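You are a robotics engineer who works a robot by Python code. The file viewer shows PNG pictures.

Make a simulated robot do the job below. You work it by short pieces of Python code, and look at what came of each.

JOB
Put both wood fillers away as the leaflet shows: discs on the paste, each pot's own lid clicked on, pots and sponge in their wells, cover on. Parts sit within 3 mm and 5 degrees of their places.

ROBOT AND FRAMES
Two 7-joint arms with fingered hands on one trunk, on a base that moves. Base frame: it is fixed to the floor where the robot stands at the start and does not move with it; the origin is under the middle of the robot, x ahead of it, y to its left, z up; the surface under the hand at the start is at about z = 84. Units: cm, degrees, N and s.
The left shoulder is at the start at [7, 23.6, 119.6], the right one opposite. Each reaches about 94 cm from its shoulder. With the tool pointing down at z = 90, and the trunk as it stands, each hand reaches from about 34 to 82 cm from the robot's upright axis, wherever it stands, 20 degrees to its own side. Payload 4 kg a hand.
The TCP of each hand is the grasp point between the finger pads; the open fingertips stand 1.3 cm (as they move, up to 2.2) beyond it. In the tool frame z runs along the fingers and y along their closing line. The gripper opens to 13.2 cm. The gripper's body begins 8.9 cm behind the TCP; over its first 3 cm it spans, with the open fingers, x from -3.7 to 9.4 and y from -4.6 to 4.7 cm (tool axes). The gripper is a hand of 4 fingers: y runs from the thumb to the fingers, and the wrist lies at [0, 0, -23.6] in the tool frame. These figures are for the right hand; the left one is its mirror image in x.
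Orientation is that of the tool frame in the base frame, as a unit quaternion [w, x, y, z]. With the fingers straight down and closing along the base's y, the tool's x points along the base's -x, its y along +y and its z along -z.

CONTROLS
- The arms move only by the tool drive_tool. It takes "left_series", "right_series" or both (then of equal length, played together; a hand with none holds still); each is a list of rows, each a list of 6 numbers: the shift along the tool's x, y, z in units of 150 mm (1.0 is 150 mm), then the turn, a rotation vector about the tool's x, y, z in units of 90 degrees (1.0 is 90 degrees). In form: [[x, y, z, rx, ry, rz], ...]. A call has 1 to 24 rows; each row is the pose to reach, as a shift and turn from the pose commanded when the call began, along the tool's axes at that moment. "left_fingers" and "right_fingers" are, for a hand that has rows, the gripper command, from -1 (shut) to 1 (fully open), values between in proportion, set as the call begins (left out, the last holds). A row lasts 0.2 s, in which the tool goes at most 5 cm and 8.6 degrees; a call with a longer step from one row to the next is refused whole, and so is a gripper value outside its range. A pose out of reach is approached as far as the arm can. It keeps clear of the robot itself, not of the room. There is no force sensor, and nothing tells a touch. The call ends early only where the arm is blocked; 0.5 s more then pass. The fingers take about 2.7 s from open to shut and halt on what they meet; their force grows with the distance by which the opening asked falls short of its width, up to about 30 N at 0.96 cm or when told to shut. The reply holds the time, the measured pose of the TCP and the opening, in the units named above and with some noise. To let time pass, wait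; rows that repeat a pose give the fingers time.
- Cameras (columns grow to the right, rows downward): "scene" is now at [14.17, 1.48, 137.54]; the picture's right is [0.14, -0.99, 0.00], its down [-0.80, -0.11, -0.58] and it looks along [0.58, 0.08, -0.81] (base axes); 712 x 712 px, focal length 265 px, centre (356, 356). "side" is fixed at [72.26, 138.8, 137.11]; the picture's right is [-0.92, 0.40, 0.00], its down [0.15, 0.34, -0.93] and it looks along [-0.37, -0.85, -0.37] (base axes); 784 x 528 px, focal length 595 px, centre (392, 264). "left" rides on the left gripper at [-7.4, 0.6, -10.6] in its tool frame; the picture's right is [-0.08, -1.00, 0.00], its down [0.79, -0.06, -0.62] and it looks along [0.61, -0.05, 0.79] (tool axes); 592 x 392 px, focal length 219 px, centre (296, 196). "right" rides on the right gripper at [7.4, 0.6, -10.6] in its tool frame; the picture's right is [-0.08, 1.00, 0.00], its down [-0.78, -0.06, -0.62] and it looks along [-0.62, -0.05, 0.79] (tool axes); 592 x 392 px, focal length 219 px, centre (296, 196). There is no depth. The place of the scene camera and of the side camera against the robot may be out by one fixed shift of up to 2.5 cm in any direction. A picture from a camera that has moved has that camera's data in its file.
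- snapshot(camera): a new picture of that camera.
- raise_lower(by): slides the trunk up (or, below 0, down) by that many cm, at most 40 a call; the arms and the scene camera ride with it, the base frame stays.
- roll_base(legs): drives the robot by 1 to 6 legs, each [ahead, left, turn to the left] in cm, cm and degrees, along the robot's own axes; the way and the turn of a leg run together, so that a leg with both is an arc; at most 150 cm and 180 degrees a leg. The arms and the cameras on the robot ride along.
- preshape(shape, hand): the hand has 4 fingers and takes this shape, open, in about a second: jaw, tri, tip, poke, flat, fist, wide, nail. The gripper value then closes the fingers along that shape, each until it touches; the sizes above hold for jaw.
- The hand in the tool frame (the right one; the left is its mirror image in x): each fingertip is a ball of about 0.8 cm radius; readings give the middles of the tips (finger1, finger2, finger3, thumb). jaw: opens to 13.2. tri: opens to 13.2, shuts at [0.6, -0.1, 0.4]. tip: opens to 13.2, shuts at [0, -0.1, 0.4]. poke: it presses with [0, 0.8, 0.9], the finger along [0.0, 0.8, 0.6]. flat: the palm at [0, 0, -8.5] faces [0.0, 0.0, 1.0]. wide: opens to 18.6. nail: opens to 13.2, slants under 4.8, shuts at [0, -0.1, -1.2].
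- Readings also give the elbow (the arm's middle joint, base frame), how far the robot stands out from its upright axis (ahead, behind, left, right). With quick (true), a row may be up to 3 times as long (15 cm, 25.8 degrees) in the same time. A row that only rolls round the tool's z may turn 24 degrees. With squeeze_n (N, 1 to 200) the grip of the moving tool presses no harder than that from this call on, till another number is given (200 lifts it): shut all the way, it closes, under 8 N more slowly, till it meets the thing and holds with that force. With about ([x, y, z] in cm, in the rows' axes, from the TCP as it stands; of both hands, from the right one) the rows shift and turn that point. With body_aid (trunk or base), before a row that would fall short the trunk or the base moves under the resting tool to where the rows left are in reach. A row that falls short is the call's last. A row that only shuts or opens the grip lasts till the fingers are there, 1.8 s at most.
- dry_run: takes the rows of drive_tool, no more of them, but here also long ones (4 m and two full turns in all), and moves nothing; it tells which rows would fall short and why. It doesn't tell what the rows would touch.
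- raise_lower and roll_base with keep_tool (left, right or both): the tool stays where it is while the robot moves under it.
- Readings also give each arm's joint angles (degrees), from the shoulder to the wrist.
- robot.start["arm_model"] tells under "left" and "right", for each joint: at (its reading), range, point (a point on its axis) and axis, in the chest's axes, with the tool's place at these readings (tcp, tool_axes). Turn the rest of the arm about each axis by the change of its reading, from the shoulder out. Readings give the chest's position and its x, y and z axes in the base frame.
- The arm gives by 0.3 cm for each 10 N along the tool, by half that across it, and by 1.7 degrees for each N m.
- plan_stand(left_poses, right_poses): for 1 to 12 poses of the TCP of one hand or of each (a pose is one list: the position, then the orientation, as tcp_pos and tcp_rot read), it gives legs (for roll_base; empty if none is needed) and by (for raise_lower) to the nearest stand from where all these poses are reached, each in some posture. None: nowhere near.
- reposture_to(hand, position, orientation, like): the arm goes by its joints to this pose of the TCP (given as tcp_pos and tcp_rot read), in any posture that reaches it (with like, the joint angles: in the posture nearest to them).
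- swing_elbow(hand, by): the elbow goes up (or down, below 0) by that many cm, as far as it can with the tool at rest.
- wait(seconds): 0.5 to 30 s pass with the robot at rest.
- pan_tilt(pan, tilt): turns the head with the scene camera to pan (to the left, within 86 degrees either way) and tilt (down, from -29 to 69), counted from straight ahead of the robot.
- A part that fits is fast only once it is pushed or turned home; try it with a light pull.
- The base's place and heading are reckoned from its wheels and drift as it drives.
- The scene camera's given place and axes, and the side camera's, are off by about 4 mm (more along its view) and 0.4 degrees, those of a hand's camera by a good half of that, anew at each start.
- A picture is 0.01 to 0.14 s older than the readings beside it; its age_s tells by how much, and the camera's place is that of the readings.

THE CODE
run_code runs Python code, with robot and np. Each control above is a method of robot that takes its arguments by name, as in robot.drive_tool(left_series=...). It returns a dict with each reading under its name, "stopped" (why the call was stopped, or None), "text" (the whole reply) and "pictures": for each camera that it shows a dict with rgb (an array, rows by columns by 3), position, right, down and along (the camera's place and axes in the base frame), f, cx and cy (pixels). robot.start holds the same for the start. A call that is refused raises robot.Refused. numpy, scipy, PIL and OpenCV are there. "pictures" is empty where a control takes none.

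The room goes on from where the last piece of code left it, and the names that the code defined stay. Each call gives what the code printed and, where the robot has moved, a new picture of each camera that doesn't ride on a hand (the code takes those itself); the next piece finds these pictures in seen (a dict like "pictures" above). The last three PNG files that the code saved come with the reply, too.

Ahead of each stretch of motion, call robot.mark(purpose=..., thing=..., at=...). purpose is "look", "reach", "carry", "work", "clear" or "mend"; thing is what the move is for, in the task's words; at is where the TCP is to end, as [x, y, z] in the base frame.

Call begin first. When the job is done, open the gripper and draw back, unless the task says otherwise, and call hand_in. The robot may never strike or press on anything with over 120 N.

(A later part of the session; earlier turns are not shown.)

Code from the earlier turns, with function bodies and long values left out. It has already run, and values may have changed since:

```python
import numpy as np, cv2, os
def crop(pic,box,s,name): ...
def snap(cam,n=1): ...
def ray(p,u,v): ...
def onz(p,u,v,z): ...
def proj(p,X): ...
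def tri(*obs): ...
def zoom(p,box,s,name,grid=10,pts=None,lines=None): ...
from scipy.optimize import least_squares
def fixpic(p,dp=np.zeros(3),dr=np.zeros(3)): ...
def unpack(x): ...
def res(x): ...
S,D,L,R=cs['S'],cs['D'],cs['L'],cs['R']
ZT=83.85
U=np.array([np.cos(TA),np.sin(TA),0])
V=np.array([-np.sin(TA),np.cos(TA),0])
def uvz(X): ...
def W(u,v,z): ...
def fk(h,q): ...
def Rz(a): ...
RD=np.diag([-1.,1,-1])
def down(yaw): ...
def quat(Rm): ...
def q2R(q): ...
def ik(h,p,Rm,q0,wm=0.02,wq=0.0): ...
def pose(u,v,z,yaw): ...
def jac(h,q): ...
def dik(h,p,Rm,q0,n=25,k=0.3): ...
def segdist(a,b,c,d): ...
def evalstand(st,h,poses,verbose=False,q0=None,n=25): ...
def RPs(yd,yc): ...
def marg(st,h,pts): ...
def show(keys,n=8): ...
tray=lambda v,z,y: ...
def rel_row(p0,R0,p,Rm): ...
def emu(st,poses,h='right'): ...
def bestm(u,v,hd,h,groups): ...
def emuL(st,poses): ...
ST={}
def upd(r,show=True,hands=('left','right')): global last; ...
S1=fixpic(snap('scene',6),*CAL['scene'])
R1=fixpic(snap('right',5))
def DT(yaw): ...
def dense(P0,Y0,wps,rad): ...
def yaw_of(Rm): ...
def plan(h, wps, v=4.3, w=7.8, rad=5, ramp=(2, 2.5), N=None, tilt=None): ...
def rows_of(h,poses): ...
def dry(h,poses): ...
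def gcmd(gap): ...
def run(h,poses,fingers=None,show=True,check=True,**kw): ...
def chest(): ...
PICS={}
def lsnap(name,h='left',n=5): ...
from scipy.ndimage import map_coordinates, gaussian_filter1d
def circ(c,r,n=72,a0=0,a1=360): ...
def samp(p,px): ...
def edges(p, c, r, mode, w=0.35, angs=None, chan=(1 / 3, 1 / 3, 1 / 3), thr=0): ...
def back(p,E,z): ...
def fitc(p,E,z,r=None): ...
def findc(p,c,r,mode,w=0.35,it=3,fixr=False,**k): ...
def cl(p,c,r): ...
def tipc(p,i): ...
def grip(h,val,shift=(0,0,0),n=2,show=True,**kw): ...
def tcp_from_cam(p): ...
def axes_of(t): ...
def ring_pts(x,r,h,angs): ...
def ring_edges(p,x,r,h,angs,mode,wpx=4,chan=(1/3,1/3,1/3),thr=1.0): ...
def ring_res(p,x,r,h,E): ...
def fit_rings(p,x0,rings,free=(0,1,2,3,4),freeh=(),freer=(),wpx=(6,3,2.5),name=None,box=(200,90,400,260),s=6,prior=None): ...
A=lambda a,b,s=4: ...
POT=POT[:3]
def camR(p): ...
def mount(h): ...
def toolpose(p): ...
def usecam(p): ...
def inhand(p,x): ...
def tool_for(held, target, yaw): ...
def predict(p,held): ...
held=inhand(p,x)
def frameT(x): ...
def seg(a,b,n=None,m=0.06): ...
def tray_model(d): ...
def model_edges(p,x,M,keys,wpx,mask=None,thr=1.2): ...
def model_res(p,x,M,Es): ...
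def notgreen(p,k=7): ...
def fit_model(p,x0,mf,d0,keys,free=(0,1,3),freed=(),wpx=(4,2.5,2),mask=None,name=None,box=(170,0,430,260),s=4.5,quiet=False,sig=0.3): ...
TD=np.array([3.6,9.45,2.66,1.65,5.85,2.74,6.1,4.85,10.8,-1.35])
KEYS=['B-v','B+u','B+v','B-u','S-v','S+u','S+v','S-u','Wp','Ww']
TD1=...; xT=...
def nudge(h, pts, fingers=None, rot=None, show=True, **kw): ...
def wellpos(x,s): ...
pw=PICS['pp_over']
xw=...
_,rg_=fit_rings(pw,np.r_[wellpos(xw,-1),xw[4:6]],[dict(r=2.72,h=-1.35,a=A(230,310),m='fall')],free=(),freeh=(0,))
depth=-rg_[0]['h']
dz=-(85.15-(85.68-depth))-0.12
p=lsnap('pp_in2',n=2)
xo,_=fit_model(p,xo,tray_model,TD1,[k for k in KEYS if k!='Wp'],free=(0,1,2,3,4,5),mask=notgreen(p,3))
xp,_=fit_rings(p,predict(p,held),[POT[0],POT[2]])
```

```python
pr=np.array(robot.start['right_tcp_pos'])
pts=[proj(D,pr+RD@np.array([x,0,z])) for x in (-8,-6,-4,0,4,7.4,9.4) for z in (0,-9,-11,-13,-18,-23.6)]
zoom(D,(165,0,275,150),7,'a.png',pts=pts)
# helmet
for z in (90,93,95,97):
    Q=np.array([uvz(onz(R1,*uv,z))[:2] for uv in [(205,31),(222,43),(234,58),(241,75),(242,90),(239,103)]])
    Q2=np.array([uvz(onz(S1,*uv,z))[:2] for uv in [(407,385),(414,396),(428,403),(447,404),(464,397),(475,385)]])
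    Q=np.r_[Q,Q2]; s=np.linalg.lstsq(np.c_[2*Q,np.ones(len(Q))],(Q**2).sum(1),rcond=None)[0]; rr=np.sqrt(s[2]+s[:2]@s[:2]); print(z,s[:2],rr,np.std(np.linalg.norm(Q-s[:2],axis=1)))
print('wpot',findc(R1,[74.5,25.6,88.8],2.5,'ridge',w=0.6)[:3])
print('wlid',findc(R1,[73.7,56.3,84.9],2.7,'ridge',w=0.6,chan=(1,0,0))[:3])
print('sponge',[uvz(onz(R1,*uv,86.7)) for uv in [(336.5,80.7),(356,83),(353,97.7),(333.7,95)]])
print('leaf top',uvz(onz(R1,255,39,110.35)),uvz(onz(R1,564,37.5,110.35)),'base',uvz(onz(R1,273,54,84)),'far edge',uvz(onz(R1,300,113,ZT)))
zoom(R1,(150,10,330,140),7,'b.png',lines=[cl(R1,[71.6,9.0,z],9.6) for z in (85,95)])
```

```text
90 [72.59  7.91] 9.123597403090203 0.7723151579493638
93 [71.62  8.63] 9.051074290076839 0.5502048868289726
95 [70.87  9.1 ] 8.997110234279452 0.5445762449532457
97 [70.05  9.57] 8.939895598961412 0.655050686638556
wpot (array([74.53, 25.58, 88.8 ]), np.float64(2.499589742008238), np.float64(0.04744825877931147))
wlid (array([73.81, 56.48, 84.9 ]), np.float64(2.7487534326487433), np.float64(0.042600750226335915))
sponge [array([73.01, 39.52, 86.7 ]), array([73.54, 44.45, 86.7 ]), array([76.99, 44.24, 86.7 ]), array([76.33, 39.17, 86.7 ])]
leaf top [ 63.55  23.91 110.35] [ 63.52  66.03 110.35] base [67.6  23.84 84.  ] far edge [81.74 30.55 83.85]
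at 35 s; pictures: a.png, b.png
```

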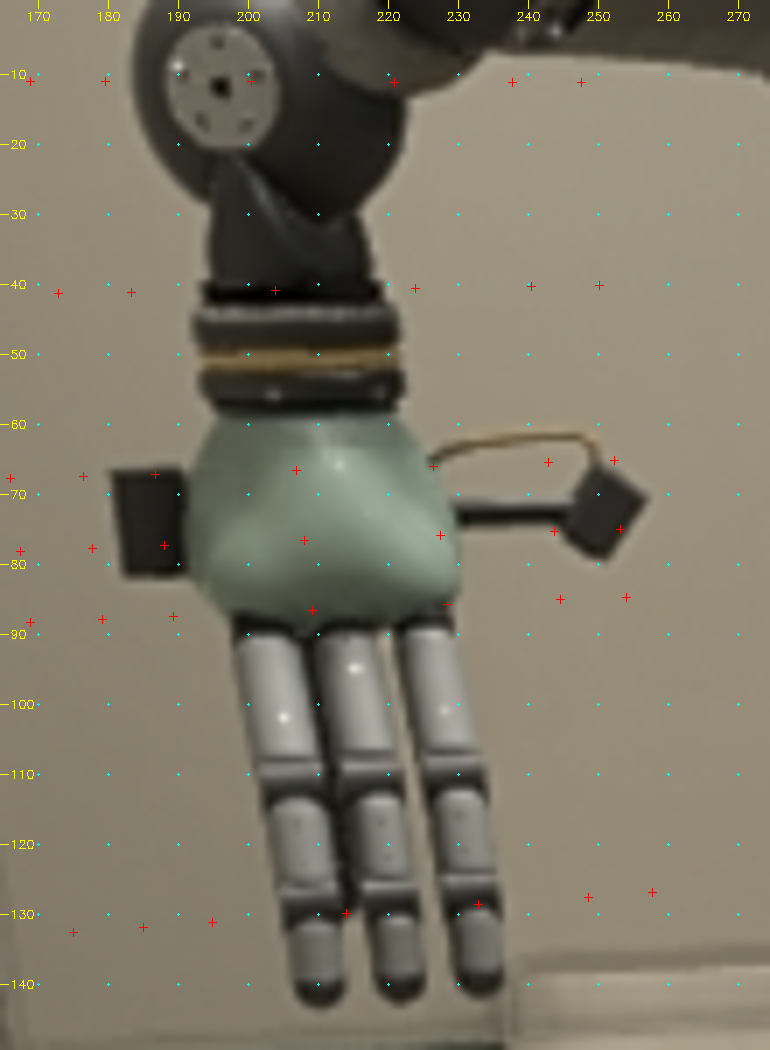

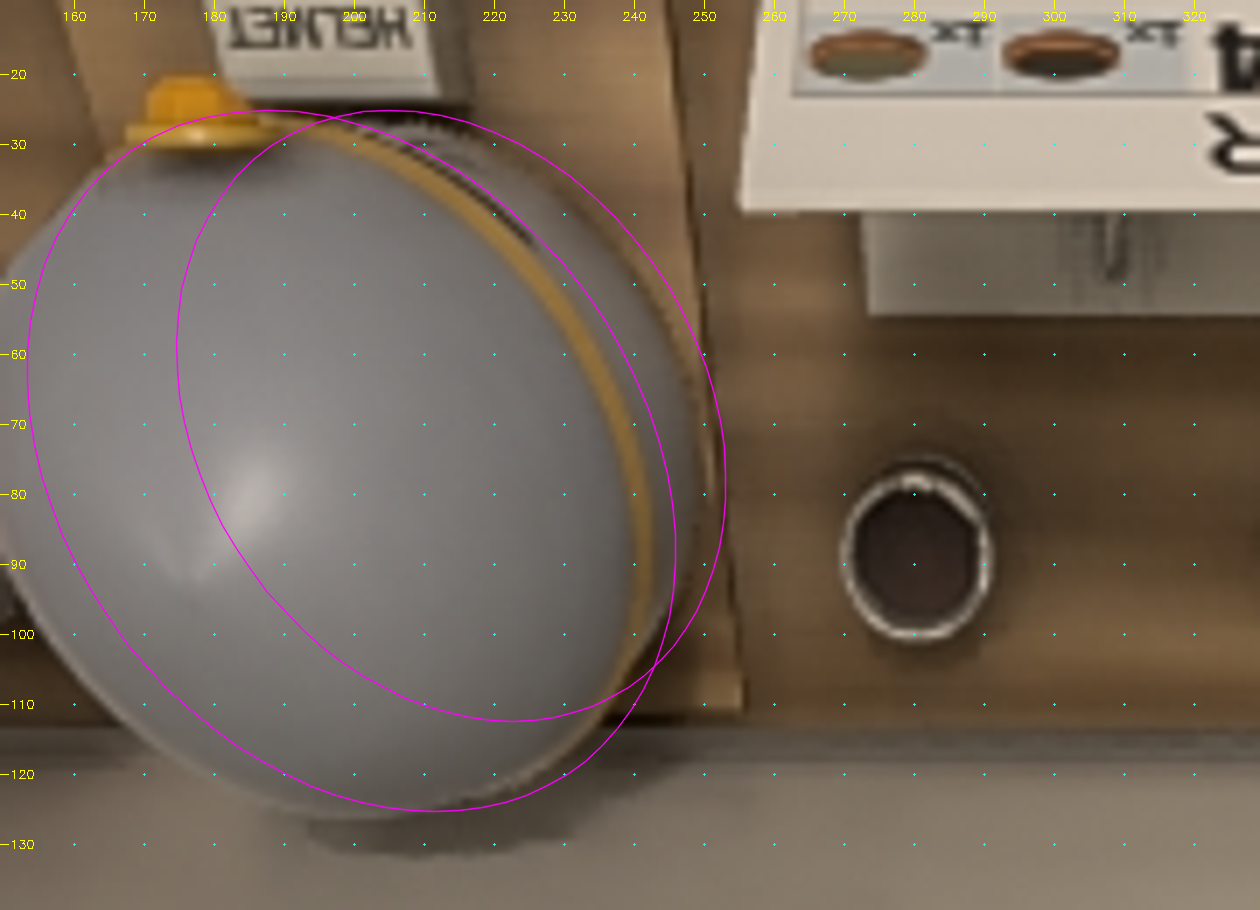

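```python
def hand_spheres(h,gap,shape='jaw'):
    m=-1 if h=='left' else 1; S_=[]
    def finger(x,sg,g):
        S_.extend([(x,sg*(g/2+0.85),0.5,0.95),(x,sg*(g/2*0.78+2.1),-1.5,1.0),(x,sg*(min(g/2*0.62+3.2,6.4)),-4.3,1.15),(x,sg*4.3,-7,1.1)])
    finger(0,1,gap); finger(0,-1,gap)
    for x in (-2.3,2.3):
        if shape=='jaw': finger(x,1,gap)
        else: S_.extend([(x,10.2,-2.5,1.0),(x,8.3,-4.5,1.0),(x,6,-6.5,1.1)])
    S_.extend([(0,0,-11,4.6),(m*8.0,0.5,-11.3,1.7),(m*5,0.5,-11.3,0.6),(-m*4.6,0,-11.5,1.6),(0,0,-16,3.3),(0,0,-19.5,3.3),(0,0,-23.6,4.9)])
    return np.array(S_)
def obst(Q):  # Q in uvz; returns dict of distances
    o={}
    a=np.array([48.3,84.4]);b=np.array([63.6,110.4]); t=np.clip(((Q[:,[0,2]]-a)@(b-a))/((b-a)@(b-a)),0,1)
    d2=np.linalg.norm(Q[:,[0,2]]-(a+t[:,None]*(b-a)),axis=1); dv=np.maximum(0,np.maximum(23.6-Q[:,1],Q[:,1]-66.1))
    o['leaflet']=np.hypot(d2,dv)-0.2
    a=np.array([66.6,84]);b=np.array([60.5,105]); t=np.clip(((Q[:,[0,2]]-a)@(b-a))/((b-a)@(b-a)),0,1)
    o['prop']=np.hypot(np.linalg.norm(Q[:,[0,2]]-(a+t[:,None]*(b-a)),axis=1),np.minimum(abs(Q[:,1]-33),abs(Q[:,1]-57)))-0.3
    o['wall']=82.5-Q[:,0]
    o['helmet']=np.sqrt((Q[:,0]-71.8)**2+(Q[:,1]-8.4)**2+np.maximum(Q[:,2]-96.5,0)**2)-9.6
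    o['plate']=np.sqrt((np.maximum(abs(Q[:,0]-74)-3,0))**2+np.maximum(abs(Q[:,1]+12)-9,0)**2+np.maximum(Q[:,2]-107,0)**2)
    return o
def clear(h,poses,gap,shape='jaw',extra=None):
    Sp=hand_spheres(h,gap,shape)
    if extra is not None: Sp=np.r_[Sp,extra]
    best={}; C,RC=chest(); q=ST[h]['q'].copy(); mgs=[]
    for i,(p_,Rm) in enumerate(poses):
        Xw=p_+Sp[:,:3]@Rm.T; rr=Sp[:,3]
        q,err,mg,P_=dik(h,RC.T@(p_-C),RC.T@Rm,q,n=7,k=0.1); Pw=P_@RC.T+C; mgs.append(int(mg.min()))
        arm=np.r_[np.linspace(Pw[3],Pw[4],8)]; Xw=np.r_[Xw,arm]; rr=np.r_[rr,np.full(8,4.3)]
        Q=np.c_[Xw@U,Xw@V,Xw[:,2]]
        for k,d in obst(Q).items():
            d=d-rr
            if k not in best or d.min()<best[k][0]: best[k]=(round(float(d.min()),1),i,int(d.argmin()))
    print(best,'min joint margin',min(mgs))
robot.mark(purpose='clear',thing='pine pot',at=list(W(41.5,66.5,95)))
r=grip('left',gcmd(7.2),n=1)
p=lsnap('pp_rel',n=2)
xo,_=fit_model(p,xo,tray_model,TD1,[k for k in KEYS if k!='Wp'],free=(0,1,2,3,4,5),mask=notgreen(p,3)); print('well',wellpos(xo,1))
xp,_=fit_rings(p,predict(p,held),[POT[0],POT[2]])
s=uvz(ST['left']['p'])
pl=plan('left',[(s[0],s[1],95,90),(50,56,107,92),(59,43,117,95),(74.3,28,116,98),(74.6,25.6,97,98)],rad=[4,8,8,7],v=4.4,ramp=(2.5,4))
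print(len(pl),dry('left',pl)); clear('left',pl,7.2); clear('left',plan('left',[(s[0],s[1],95,90),(50,56,107,92),(59,43,117,95),(74.3,28,116,98),(74.6,25.6,97,98),(74.6,25.5,87.1,98)]),7.2)
zoom(p,(200,70,400,260),5,'a.png')
```

```text
t 36.5 stopped None base [17.12, 19.37, -4.3] chest z 142.53
  left uvz [40.72 67.49 87.92] yaw 89.9 tilt [-0.85  1.64] gap 7.36 q [  76.   80. -123.  113.  -47.  -20.  -68.] 
     tips [[-2.38, 4.44, 0.56], [0.03, 4.53, 0.55], [2.28, 4.33, 0.49], [0.05, -4.69, 0.43]]
pose [40.85 61.73 85.82] yaw,tilt [ 0.05  0.18 -0.19] dims  {'B+u': (39, -0.05, 0.09), 'B+v': (20, 0.13, 0.24), 'B-u': (50, -0.03, 0.13), 'S-v': (14, 0.23, 0.23), 'S+u': (5, -0.04, 0.14), 'S-u': (6, -0.15, 0.15), 'Ww': (60, 0.01, 0.07)}
well [40.84 67.57 85.84]
pos [40.87 67.6  89.58] tilt deg [ 0.1 -0.2] med res [(91, 0.06), (28, 0.14)] [] []
22 every row is in reach
{'leaflet': (3.0, 9, 4), 'prop': (5.1, 6, 4), 'wall': (1.4, 21, 6), 'helmet': (3.8, 21, 12), 'plate': (22.5, 21, 19)} min joint margin 7
{'leaflet': (3.0, 9, 4), 'prop': (5.0, 6, 4), 'wall': (1.4, 23, 6), 'helmet': (2.0, 23, 19), 'plate': (22.3, 23, 19)} min joint margin 6
at 37 s; pictures: scene, side, a.png
```

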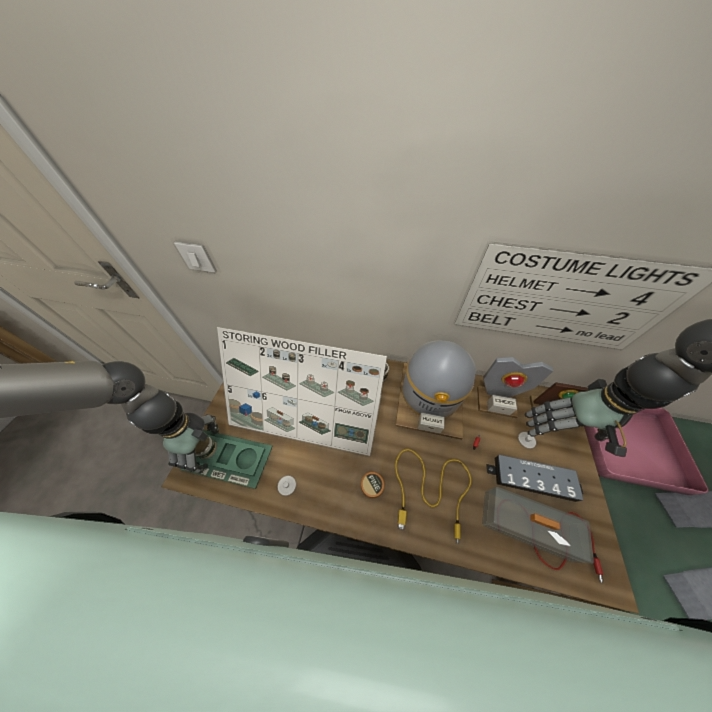

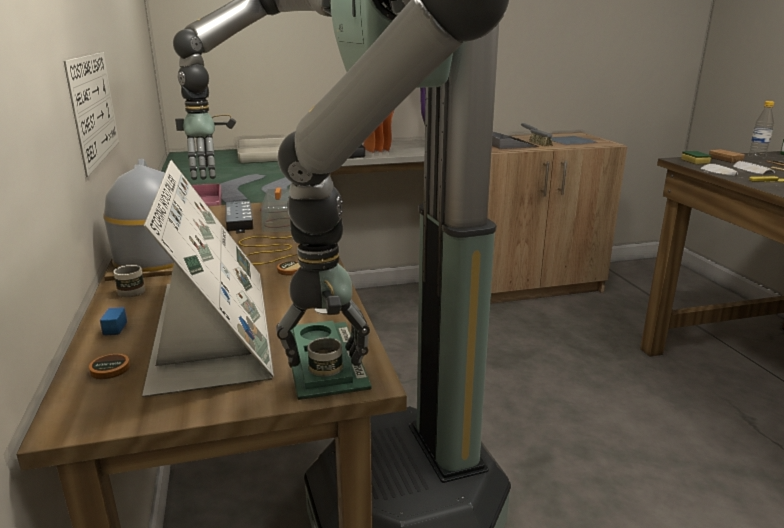

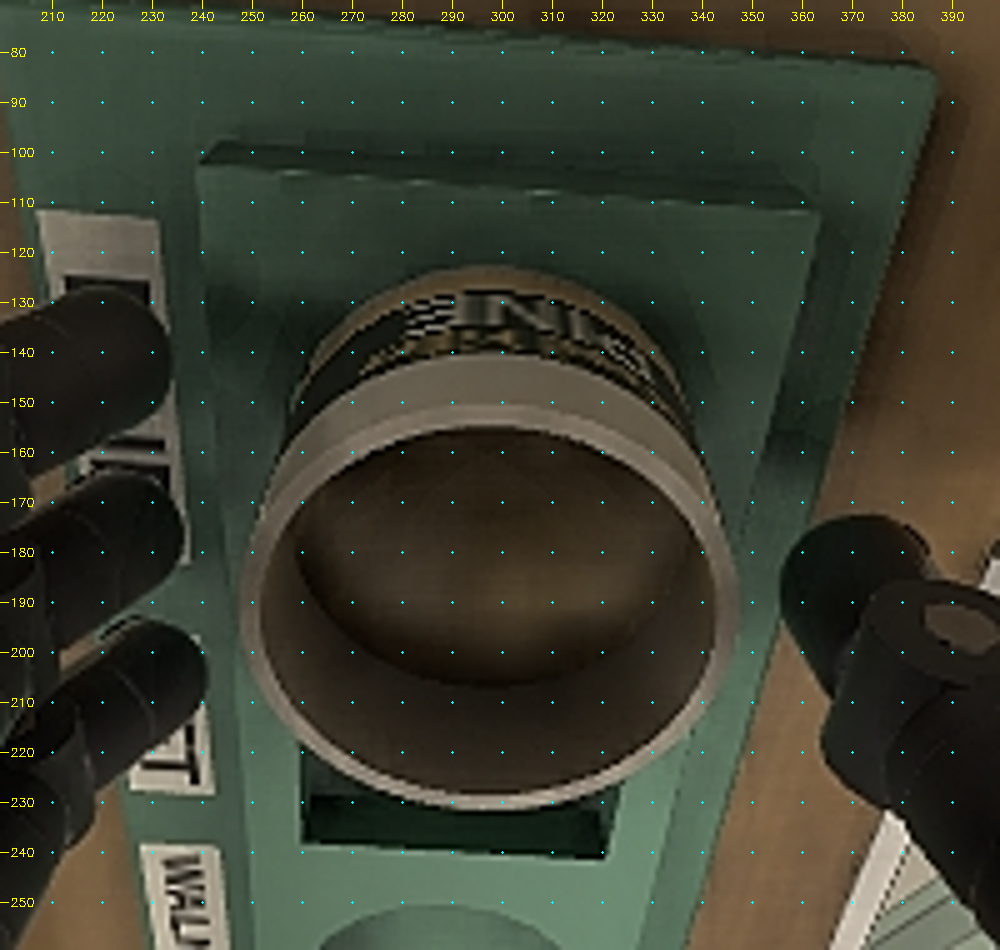

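```python
Xs,e=tri((S,424,210),(S1,457,322),(R,253,282.5),(R1,191,149)); print('sign',uvz(Xs),e)
wp=[(s[0],s[1],95,90),(49.5,56,107,82),(58.5,43,117.5,72),(73.8,27.5,116.5,62),(74.3,25.6,97,62)]
pl=plan('left',wp,rad=[4,8,8,7],v=4.4,ramp=(2.5,4))
print(len(pl)); clear('left',plan('left',wp+[(74.6,25.5,87.1,62)],rad=[4,8,8,7,2]),7.2)
robot.mark(purpose='reach',thing='walnut pot',at=list(W(74.6,25.5,87.1)))
r=run('left',pl)
p=lsnap('wp_hover',n=2)
c0=uvz(onz(p,*proj(p,W(74.8,25.4,88.8)),88.8))
c,r_,e,E=findc(p,c0,2.51,'ridge',w=0.7); print(c,r_,e)
zoom(p,(0,0,592,392),2.3,'a.png',grid=20,lines=[cl(p,c,r_)])
```

```text
sign [ 83.73   6.49 103.48] [array([-1.7, -0.1]), array([1. , 1.8]), array([-0.4,  0.7]), array([0.1, 1.8])]
23
{'leaflet': (3.4, 17, 14), 'prop': (5.3, 23, 9), 'wall': (2.0, 23, 6), 'helmet': (2.0, 23, 19), 'plate': (22.8, 22, 19)} min joint margin 6
t 42.3 stopped None base [17.12, 19.37, -4.3] chest z 142.6
  left uvz [74.22 25.72 97.2 ] yaw 62.2 tilt [0.12 0.23] gap 7.19 q [  91.   -5. -127.   58.  -58.   20.  -54.] 
     tips [[-2.38, 4.44, 0.56], [-0.01, 4.43, 0.46], [2.36, 4.41, 0.53], [0.05, -4.59, 0.3]]
[74.76 25.57 88.8 ] 2.5065151274490947 0.006705410113910126
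at 42 s; pictures: scene, side, a.png
```

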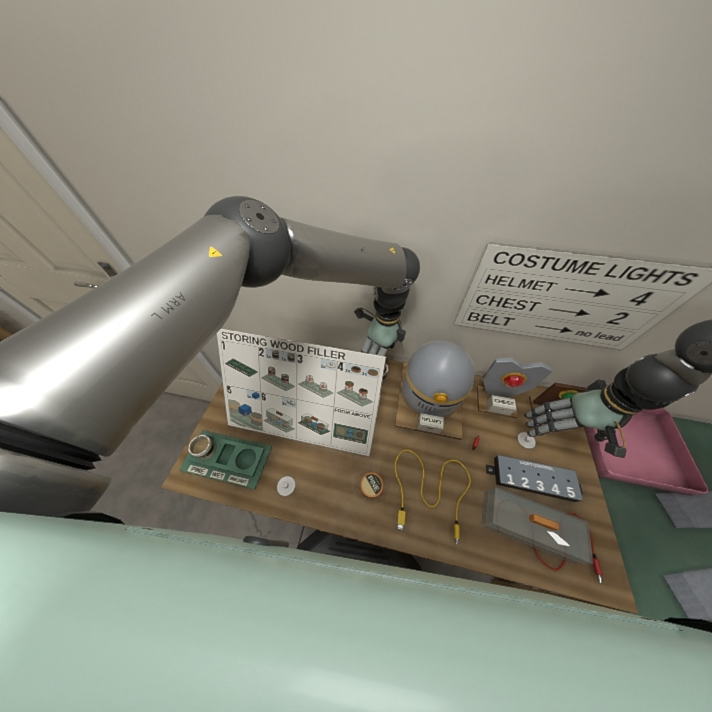

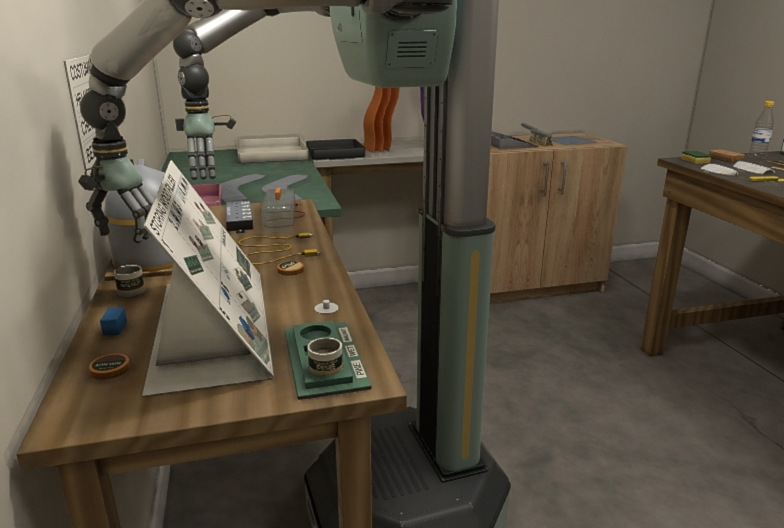

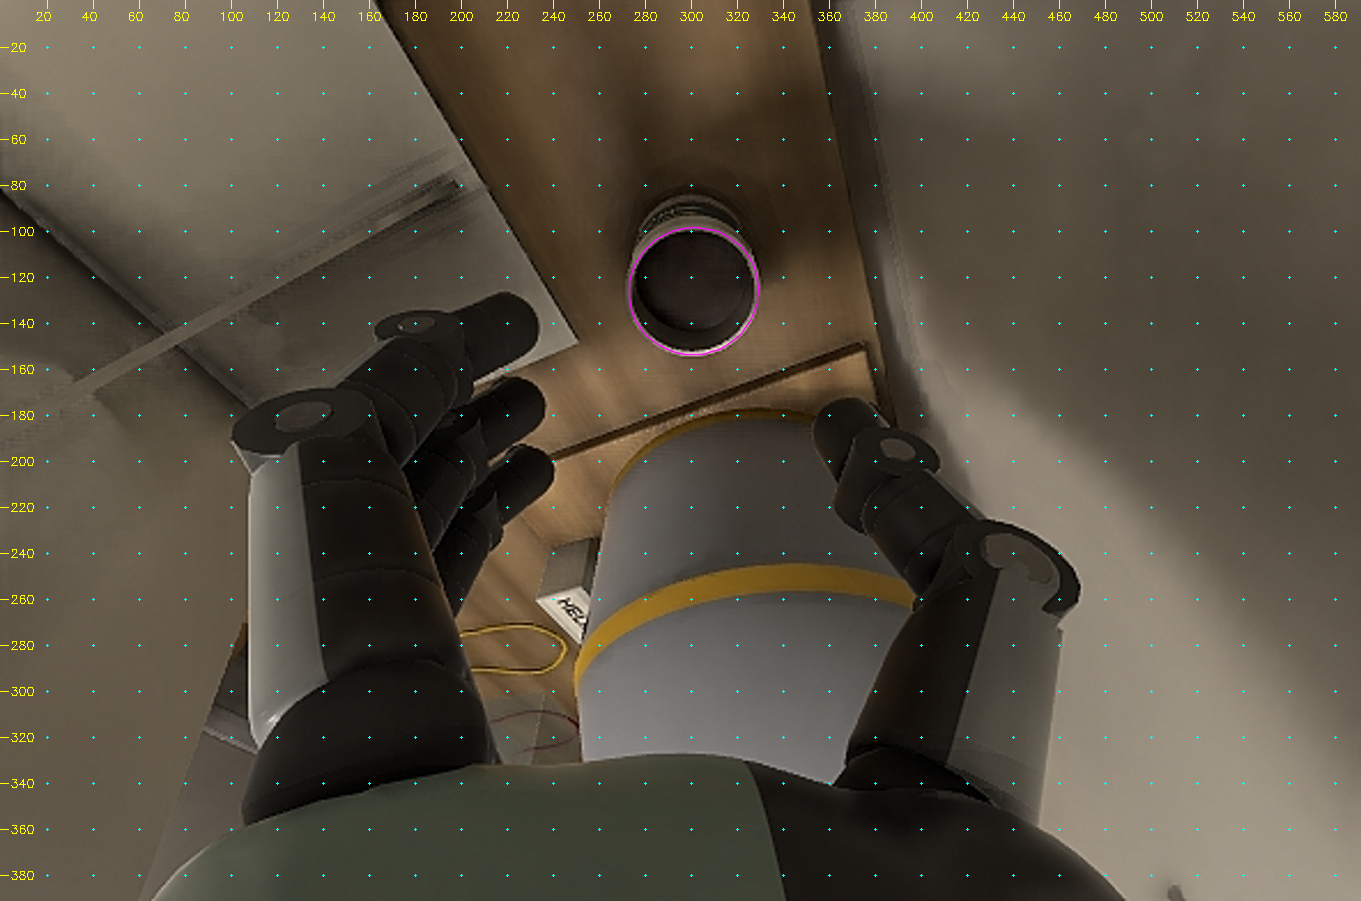

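```python
usecam(p)
tp=uvz(W(c[0],c[1],88.8)-DT(62)@np.array([0.0,-0.2,-1.7])); print(tp)
pl=plan('left',[(tp[0],tp[1],92,62),(*tp,62)],v=2.6,rad=3,ramp=(1.5,3))
r=run('left',pl)
p=lsnap('wp_pre',n=2)
x,_=fit_rings(p,[c[0],c[1],88.8,0,0],POT,name='a.png',box=(170,90,430,300),s=4); print(inhand(p,x))
```

```text
[74.58 25.66 87.1 ]
t 44.9 stopped None base [17.12, 19.37, -4.3] chest z 142.61
  left uvz [74.6  25.35 86.72] yaw 61.7 tilt [ 0.07 -0.09] gap 7.19 q [  75.  -13. -132.   33.  -54.   21.  -64.] 
     tips [[-2.38, 4.44, 0.56], [-0.01, 4.43, 0.46], [2.36, 4.41, 0.53], [0.05, -4.59, 0.3]]
pos [74.79 25.56 88.73] tilt deg [-0.03 -0.02] med res [(91, 0.07), (23, 0.06), (28, 0.11)] [] []
(array([-0.19, -0.21, -1.94]), array([ 0., -0., -1.]))
at 45 s; pictures: scene, side, a.png
```

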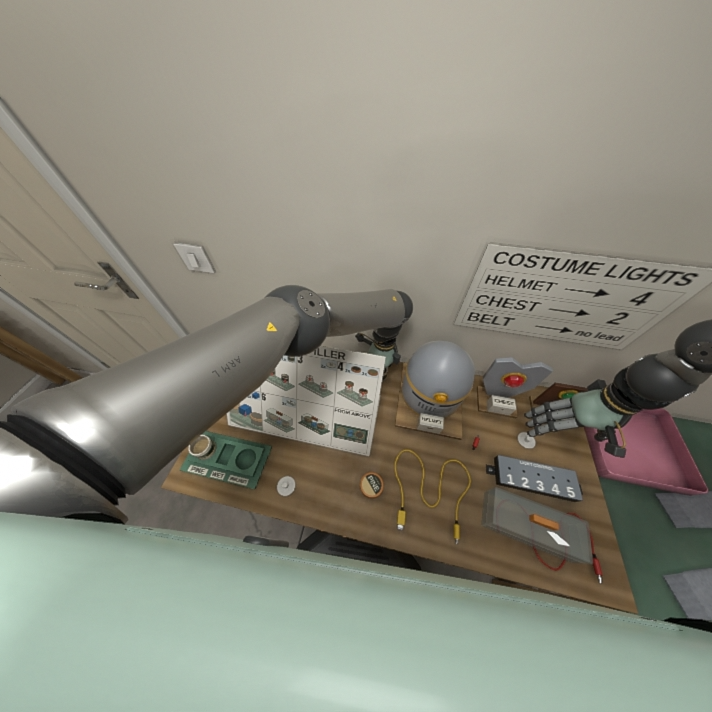

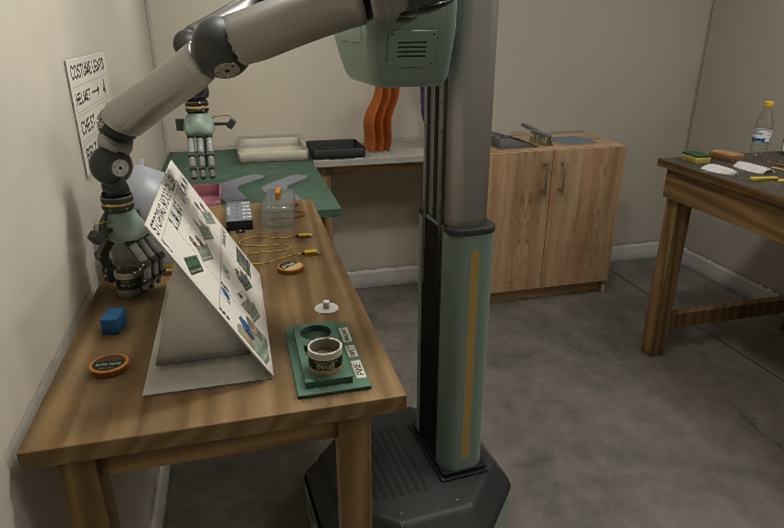

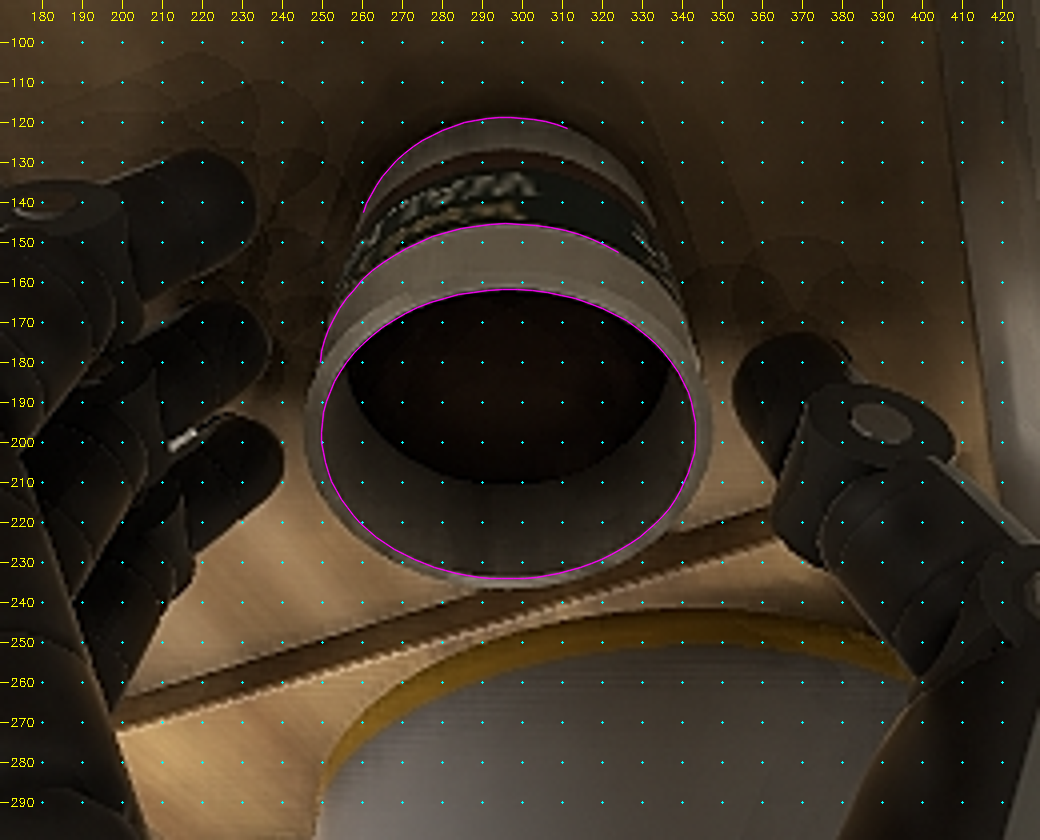

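```python
r=grip('left',-1,(0.12,0.22,0.15),n=8,squeeze_n=20)
p=lsnap('wp_grip',n=2)
x,_=fit_rings(p,x,POT,name='a.png',box=(170,90,430,300),s=4); held=inhand(p,x); print(held); usecam(p)
s=uvz(ST['left']['p'])
tp,w=tool_for(held,(40.93,55.88,91.7),90); print(tp)
potS=np.array([(0,0,2.2,2.9)])
wp=[(s[0]-0.3,s[1]+0.3,100,62),(73.8,27.5,120,62),(58,40,120,75),(46,52,104,88),(tp[0],tp[1],95,90),(*tp,90)]
pl=plan('left',wp,rad=[3,7,8,8,4],v=4.4,ramp=(4,4))
print(len(pl),dry('left',pl)); clear('left',pl,5.0,extra=potS)
```

```text
t 47.0 stopped None base [17.12, 19.37, -4.3] chest z 142.61
  left uvz [74.67 25.8  86.88] yaw 61.7 tilt [ 0.07 -0.09] gap 4.22 q [  75.  -13. -132.   33.  -55.   21.  -64.] 
     tips [[-2.34, 2.47, 0.61], [0.0, 3.22, 0.57], [2.28, 1.8, 0.55], [0.02, -3.59, 0.39]]
pos [74.99 25.39 88.78] tilt deg [0.1  0.07] med res [(91, 0.07), (20, 0.07), (28, 0.08)] [] []
(array([ 0.09, -0.34, -1.79]), array([ 0., -0., -1.]))
[40.59 55.97 89.91]
25 every row is in reach
{'leaflet': (4.3, 12, 23), 'prop': (6.2, 0, 10), 'wall': (2.4, 0, 6), 'helmet': (2.3, 0, 19), 'plate': (23.0, 0, 19)} min joint margin 8
at 47 s; pictures: scene, side, a.png
```

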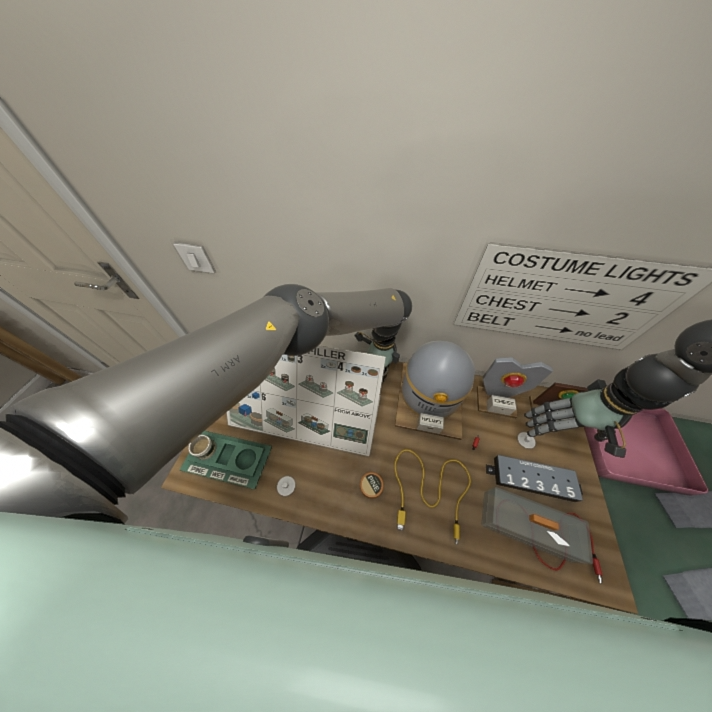

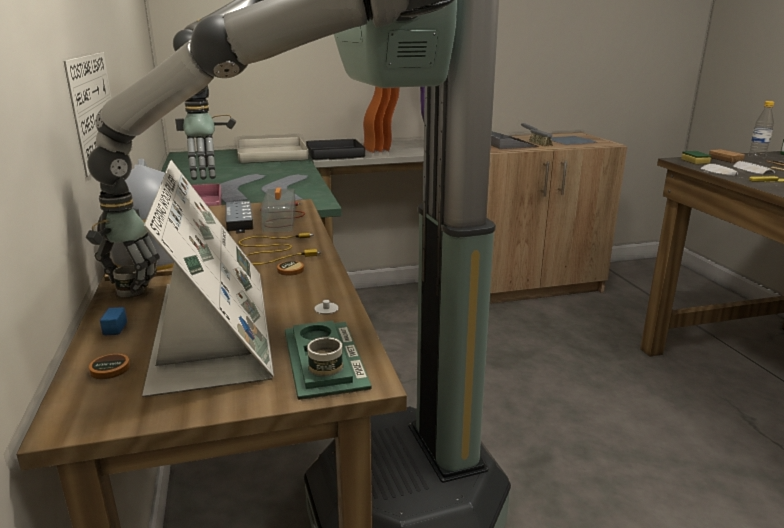

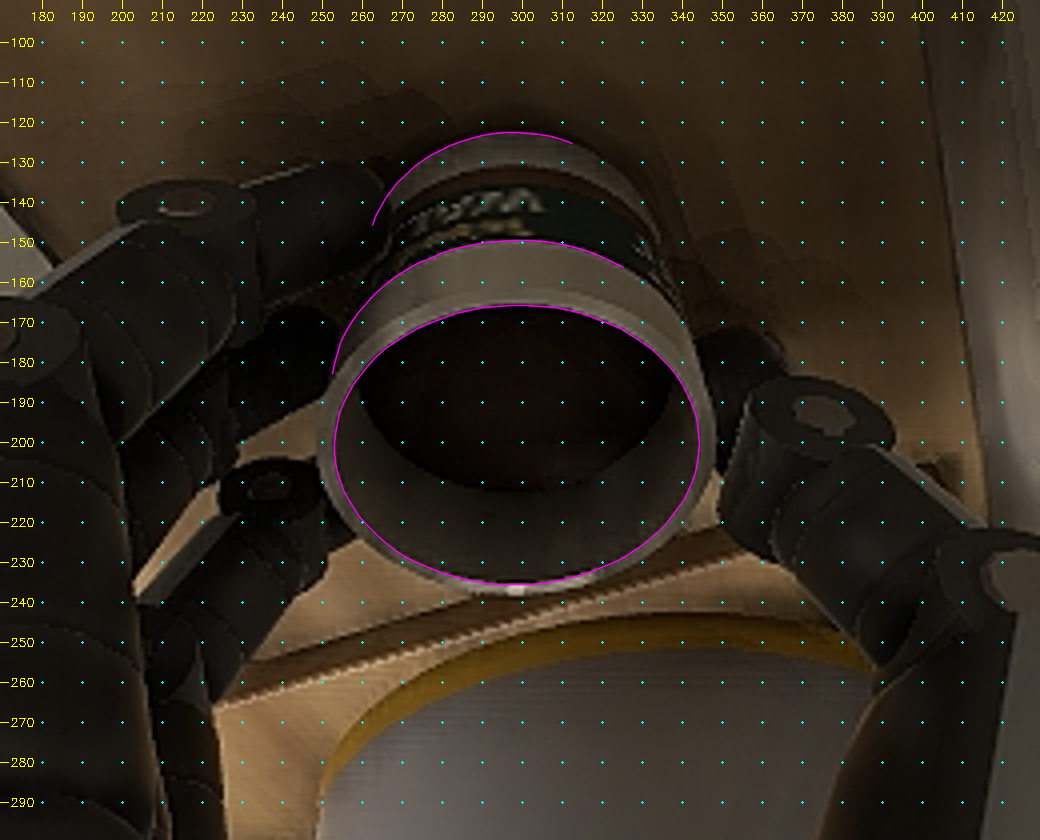

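```python
robot.mark(purpose='carry',thing='walnut pot',at=list(W(40.7,55.95,87.8)))
r=nudge('left',[(0,0,0.3),(0,0,0.8),(0,0,1.5),(0,0,2.3)])
p=lsnap('wp_lift',n=2)
x,_=fit_rings(p,predict(p,held),POT,name='b.png',box=(170,90,430,300),s=4); h2=inhand(p,x); print(h2); usecam(p)
if abs(h2[0][2]-held[0][2])<0.35 and np.linalg.norm(h2[1][:2])<0.1:
    held=h2; s=uvz(ST['left']['p'])
    tp,w=tool_for(held,(40.9,55.88,91.7),90); print(tp,np.degrees(w))
    wp=[(s[0]-0.3,s[1]+0.3,100,62),(73.8,27.5,120,62),(58,40,120,75),(46,52,104,88),(tp[0],tp[1],95,90),(*tp,90)]
    pl=plan('left',wp,rad=[3,7,8,8,4],v=4.4,ramp=(2.5,4),tilt=w); print(len(pl))
    r=run('left',pl)
    p=lsnap('wp_over',n=2)
    xp,_=fit_rings(p,predict(p,held),POT); held=inhand(p,xp); print(held,'pot bottom',uvz(ring_pts(xp,0,-5,[0])[0]))
    xo,_=fit_model(p,np.array([40.9,61.72,85.8,0,0,0.]),tray_model,TD1,[k for k in KEYS if k not in ('Wp','B+v')],free=(0,1,2,3,4,5),mask=notgreen(p,3),name='a.png',box=(170,0,430,260)); print('well',wellpos(xo,-1))
```

```text
t 48.4 stopped None base [17.12, 19.37, -4.3] chest z 142.61
  left uvz [74.81 25.66 89.34] yaw 61.8 tilt [ 0.13 -0.19] gap 3.92 q [  79.  -10. -128.   40.  -56.   19.  -63.] 
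     tips [[-2.29, 2.33, 0.65], [0.03, 2.9, 0.46], [2.38, 1.71, 0.51], [-0.02, -3.34, 0.3]]
pos [75.17 25.52 91.22] tilt deg [-0.04  0.77] med res [(91, 0.06), (19, 0.02), (28, 0.07)] [] []
(array([ 0.04, -0.29, -1.82]), array([-0.01,  0.  , -1.  ]))
[40.61 55.94 89.89] [ 0.56  0.18 -0.  ]
23
t 53.9 stopped None base [17.12, 19.37, -4.3] chest z 142.29
  left uvz [40.57 55.68 90.03] yaw 90.0 tilt [-0.42  0.21] gap 3.9 q [  77.   68. -124.  125.  -52.  -29.  -46.] 
     tips [[-2.29, 2.33, 0.65], [0.03, 2.9, 0.46], [2.38, 1.71, 0.51], [-0.02, -3.34, 0.3]]
pos [40.86 55.73 91.71] tilt deg [-0.    0.41] med res [(91, 0.05), (23, 0.05), (28, 0.12)] [] []
(array([ 0.02, -0.29, -1.8 ]), array([-0.01,  0.01, -1.  ])) pot bottom [40.86 55.7  86.71]
pose [40.87 61.81 85.7 ] yaw,tilt [ 0.13 -0.24 -0.01] dims  {'B+u': (29, 0.06, 0.1), 'B-u': (22, 0.11, 0.14), 'S-v': (14, 0.01, 0.13), 'S+u': (10, -0.08, 0.09), 'S+v': (14, -0.06, 0.16), 'S-u': (10, -0.16, 0.16), 'Ww': (25, 0.13, 0.2)}
well [40.88 55.97 85.7 ]
at 54 s; pictures: scene, side, b.png, a.png
```

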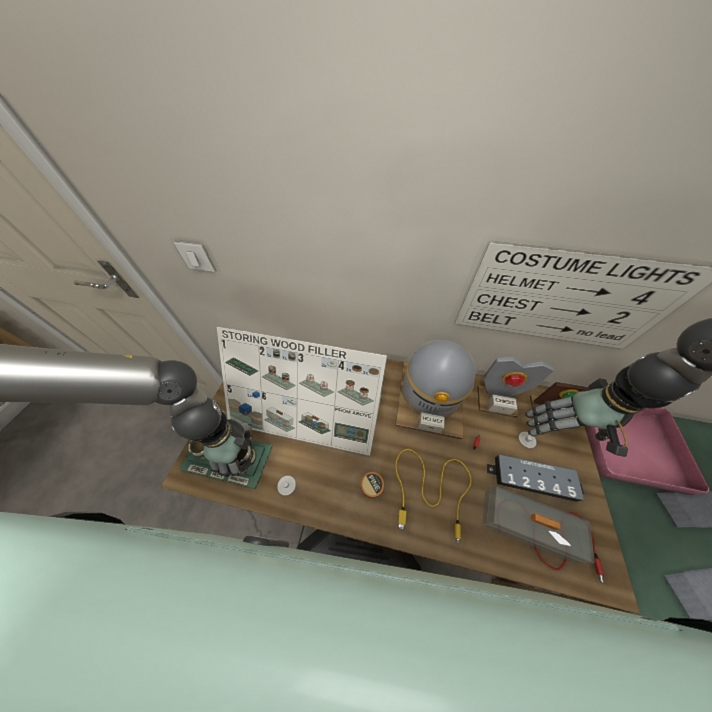

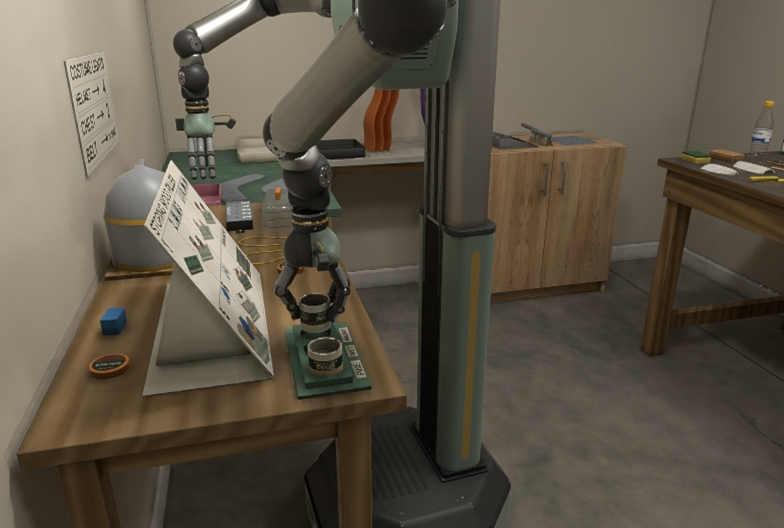

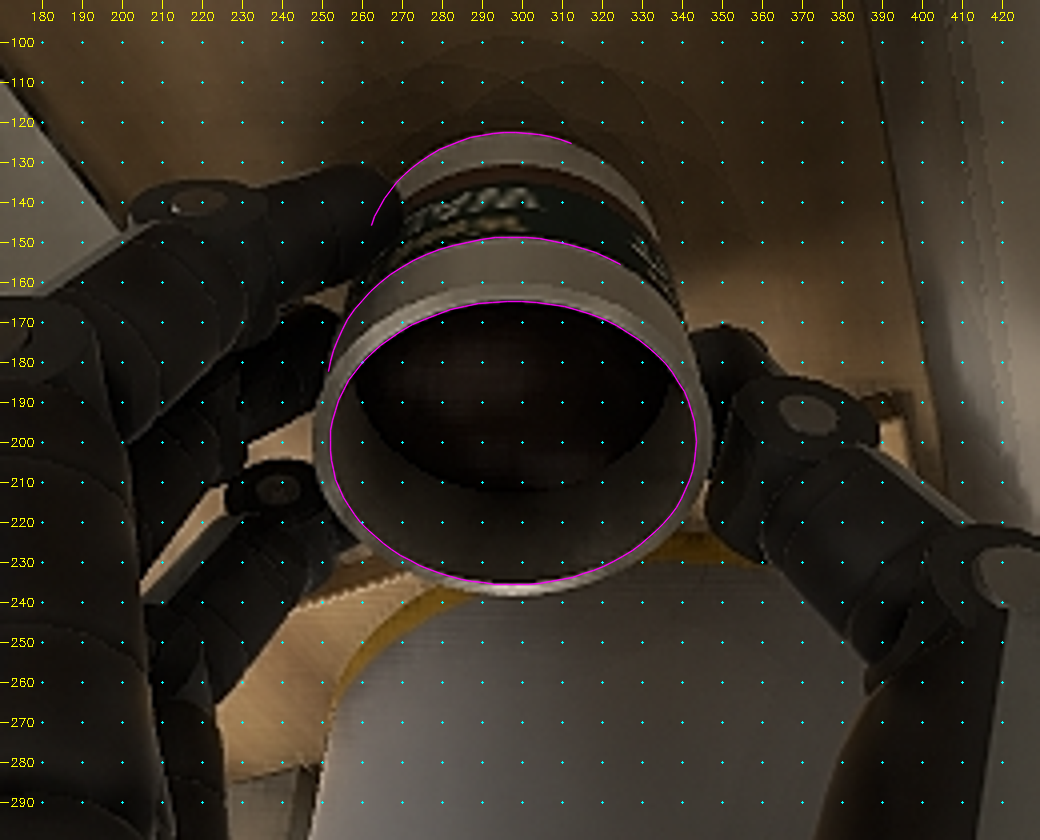

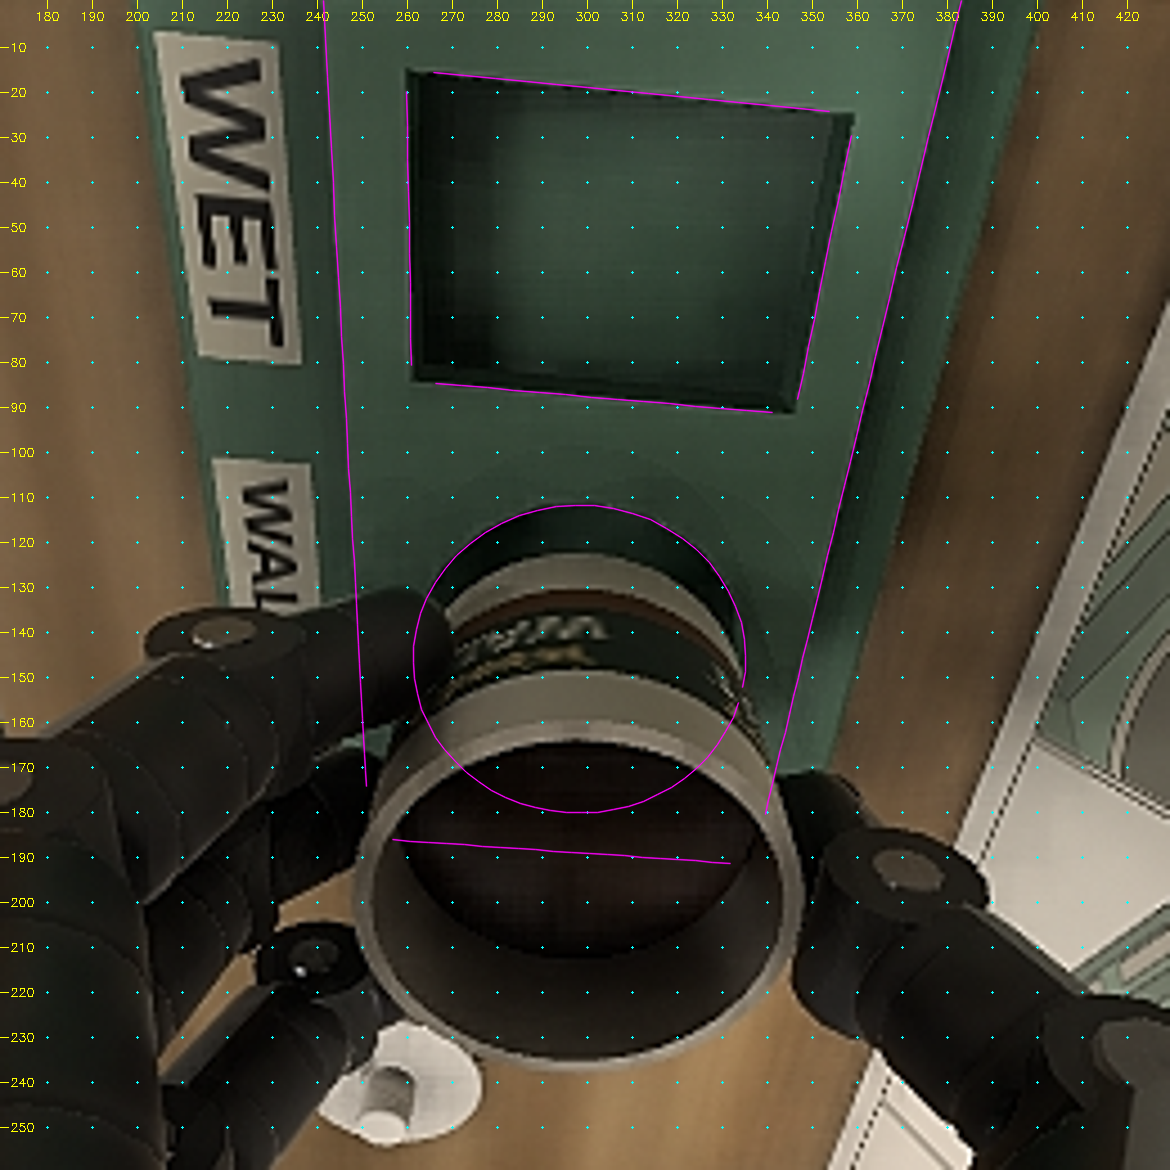

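```python
KW=[k for k in KEYS if k not in ('Wp','B+v')]
def pot_vs_well(nm,side,keys,rings):
    global xo,xp,p
    p=lsnap(nm,n=2)
    xo,_=fit_model(p,xo,tray_model,TD1,keys,free=(0,1,2,3,4,5),mask=notgreen(p,3),quiet=True)
    xp,_=fit_rings(p,predict(p,held),rings); b=uvz(ring_pts(xp,0,-5,[0])[0]); d=wellpos(xo,side)-b
    print('well',wellpos(xo,side),'well-bottom',d,'inhand',inhand(p,xp)); return d
r=nudge('left',[(0.02,0.15,-0.25),(0.02,0.24,-0.5),(0.02,0.24,-0.7)])
d=pot_vs_well('wp_in0',-1,KW,POT)
zoom(p,(200,70,400,260),5,'a.png')
```

```text
t 55.0 stopped None base [17.12, 19.37, -4.3] chest z 142.29
  left uvz [40.58 56.06 89.17] yaw 90.0 tilt [-0.42  0.21] gap 3.9 q [  76.   68. -124.  124.  -51.  -29.  -47.] 
     tips [[-2.29, 2.33, 0.65], [0.03, 2.9, 0.46], [2.38, 1.71, 0.51], [-0.02, -3.34, 0.3]]
pos [40.92 56.   91.02] tilt deg [0.04 0.5 ] med res [(91, 0.05), (23, 0.06), (28, 0.11)] [] []
well [40.97 55.97 85.82] well-bottom [ 0.06  0.01 -0.19] inhand (array([ 0.02, -0.29, -1.8 ]), array([-0.01,  0.01, -1.  ]))
at 55 s; pictures: scene, side, a.png
```

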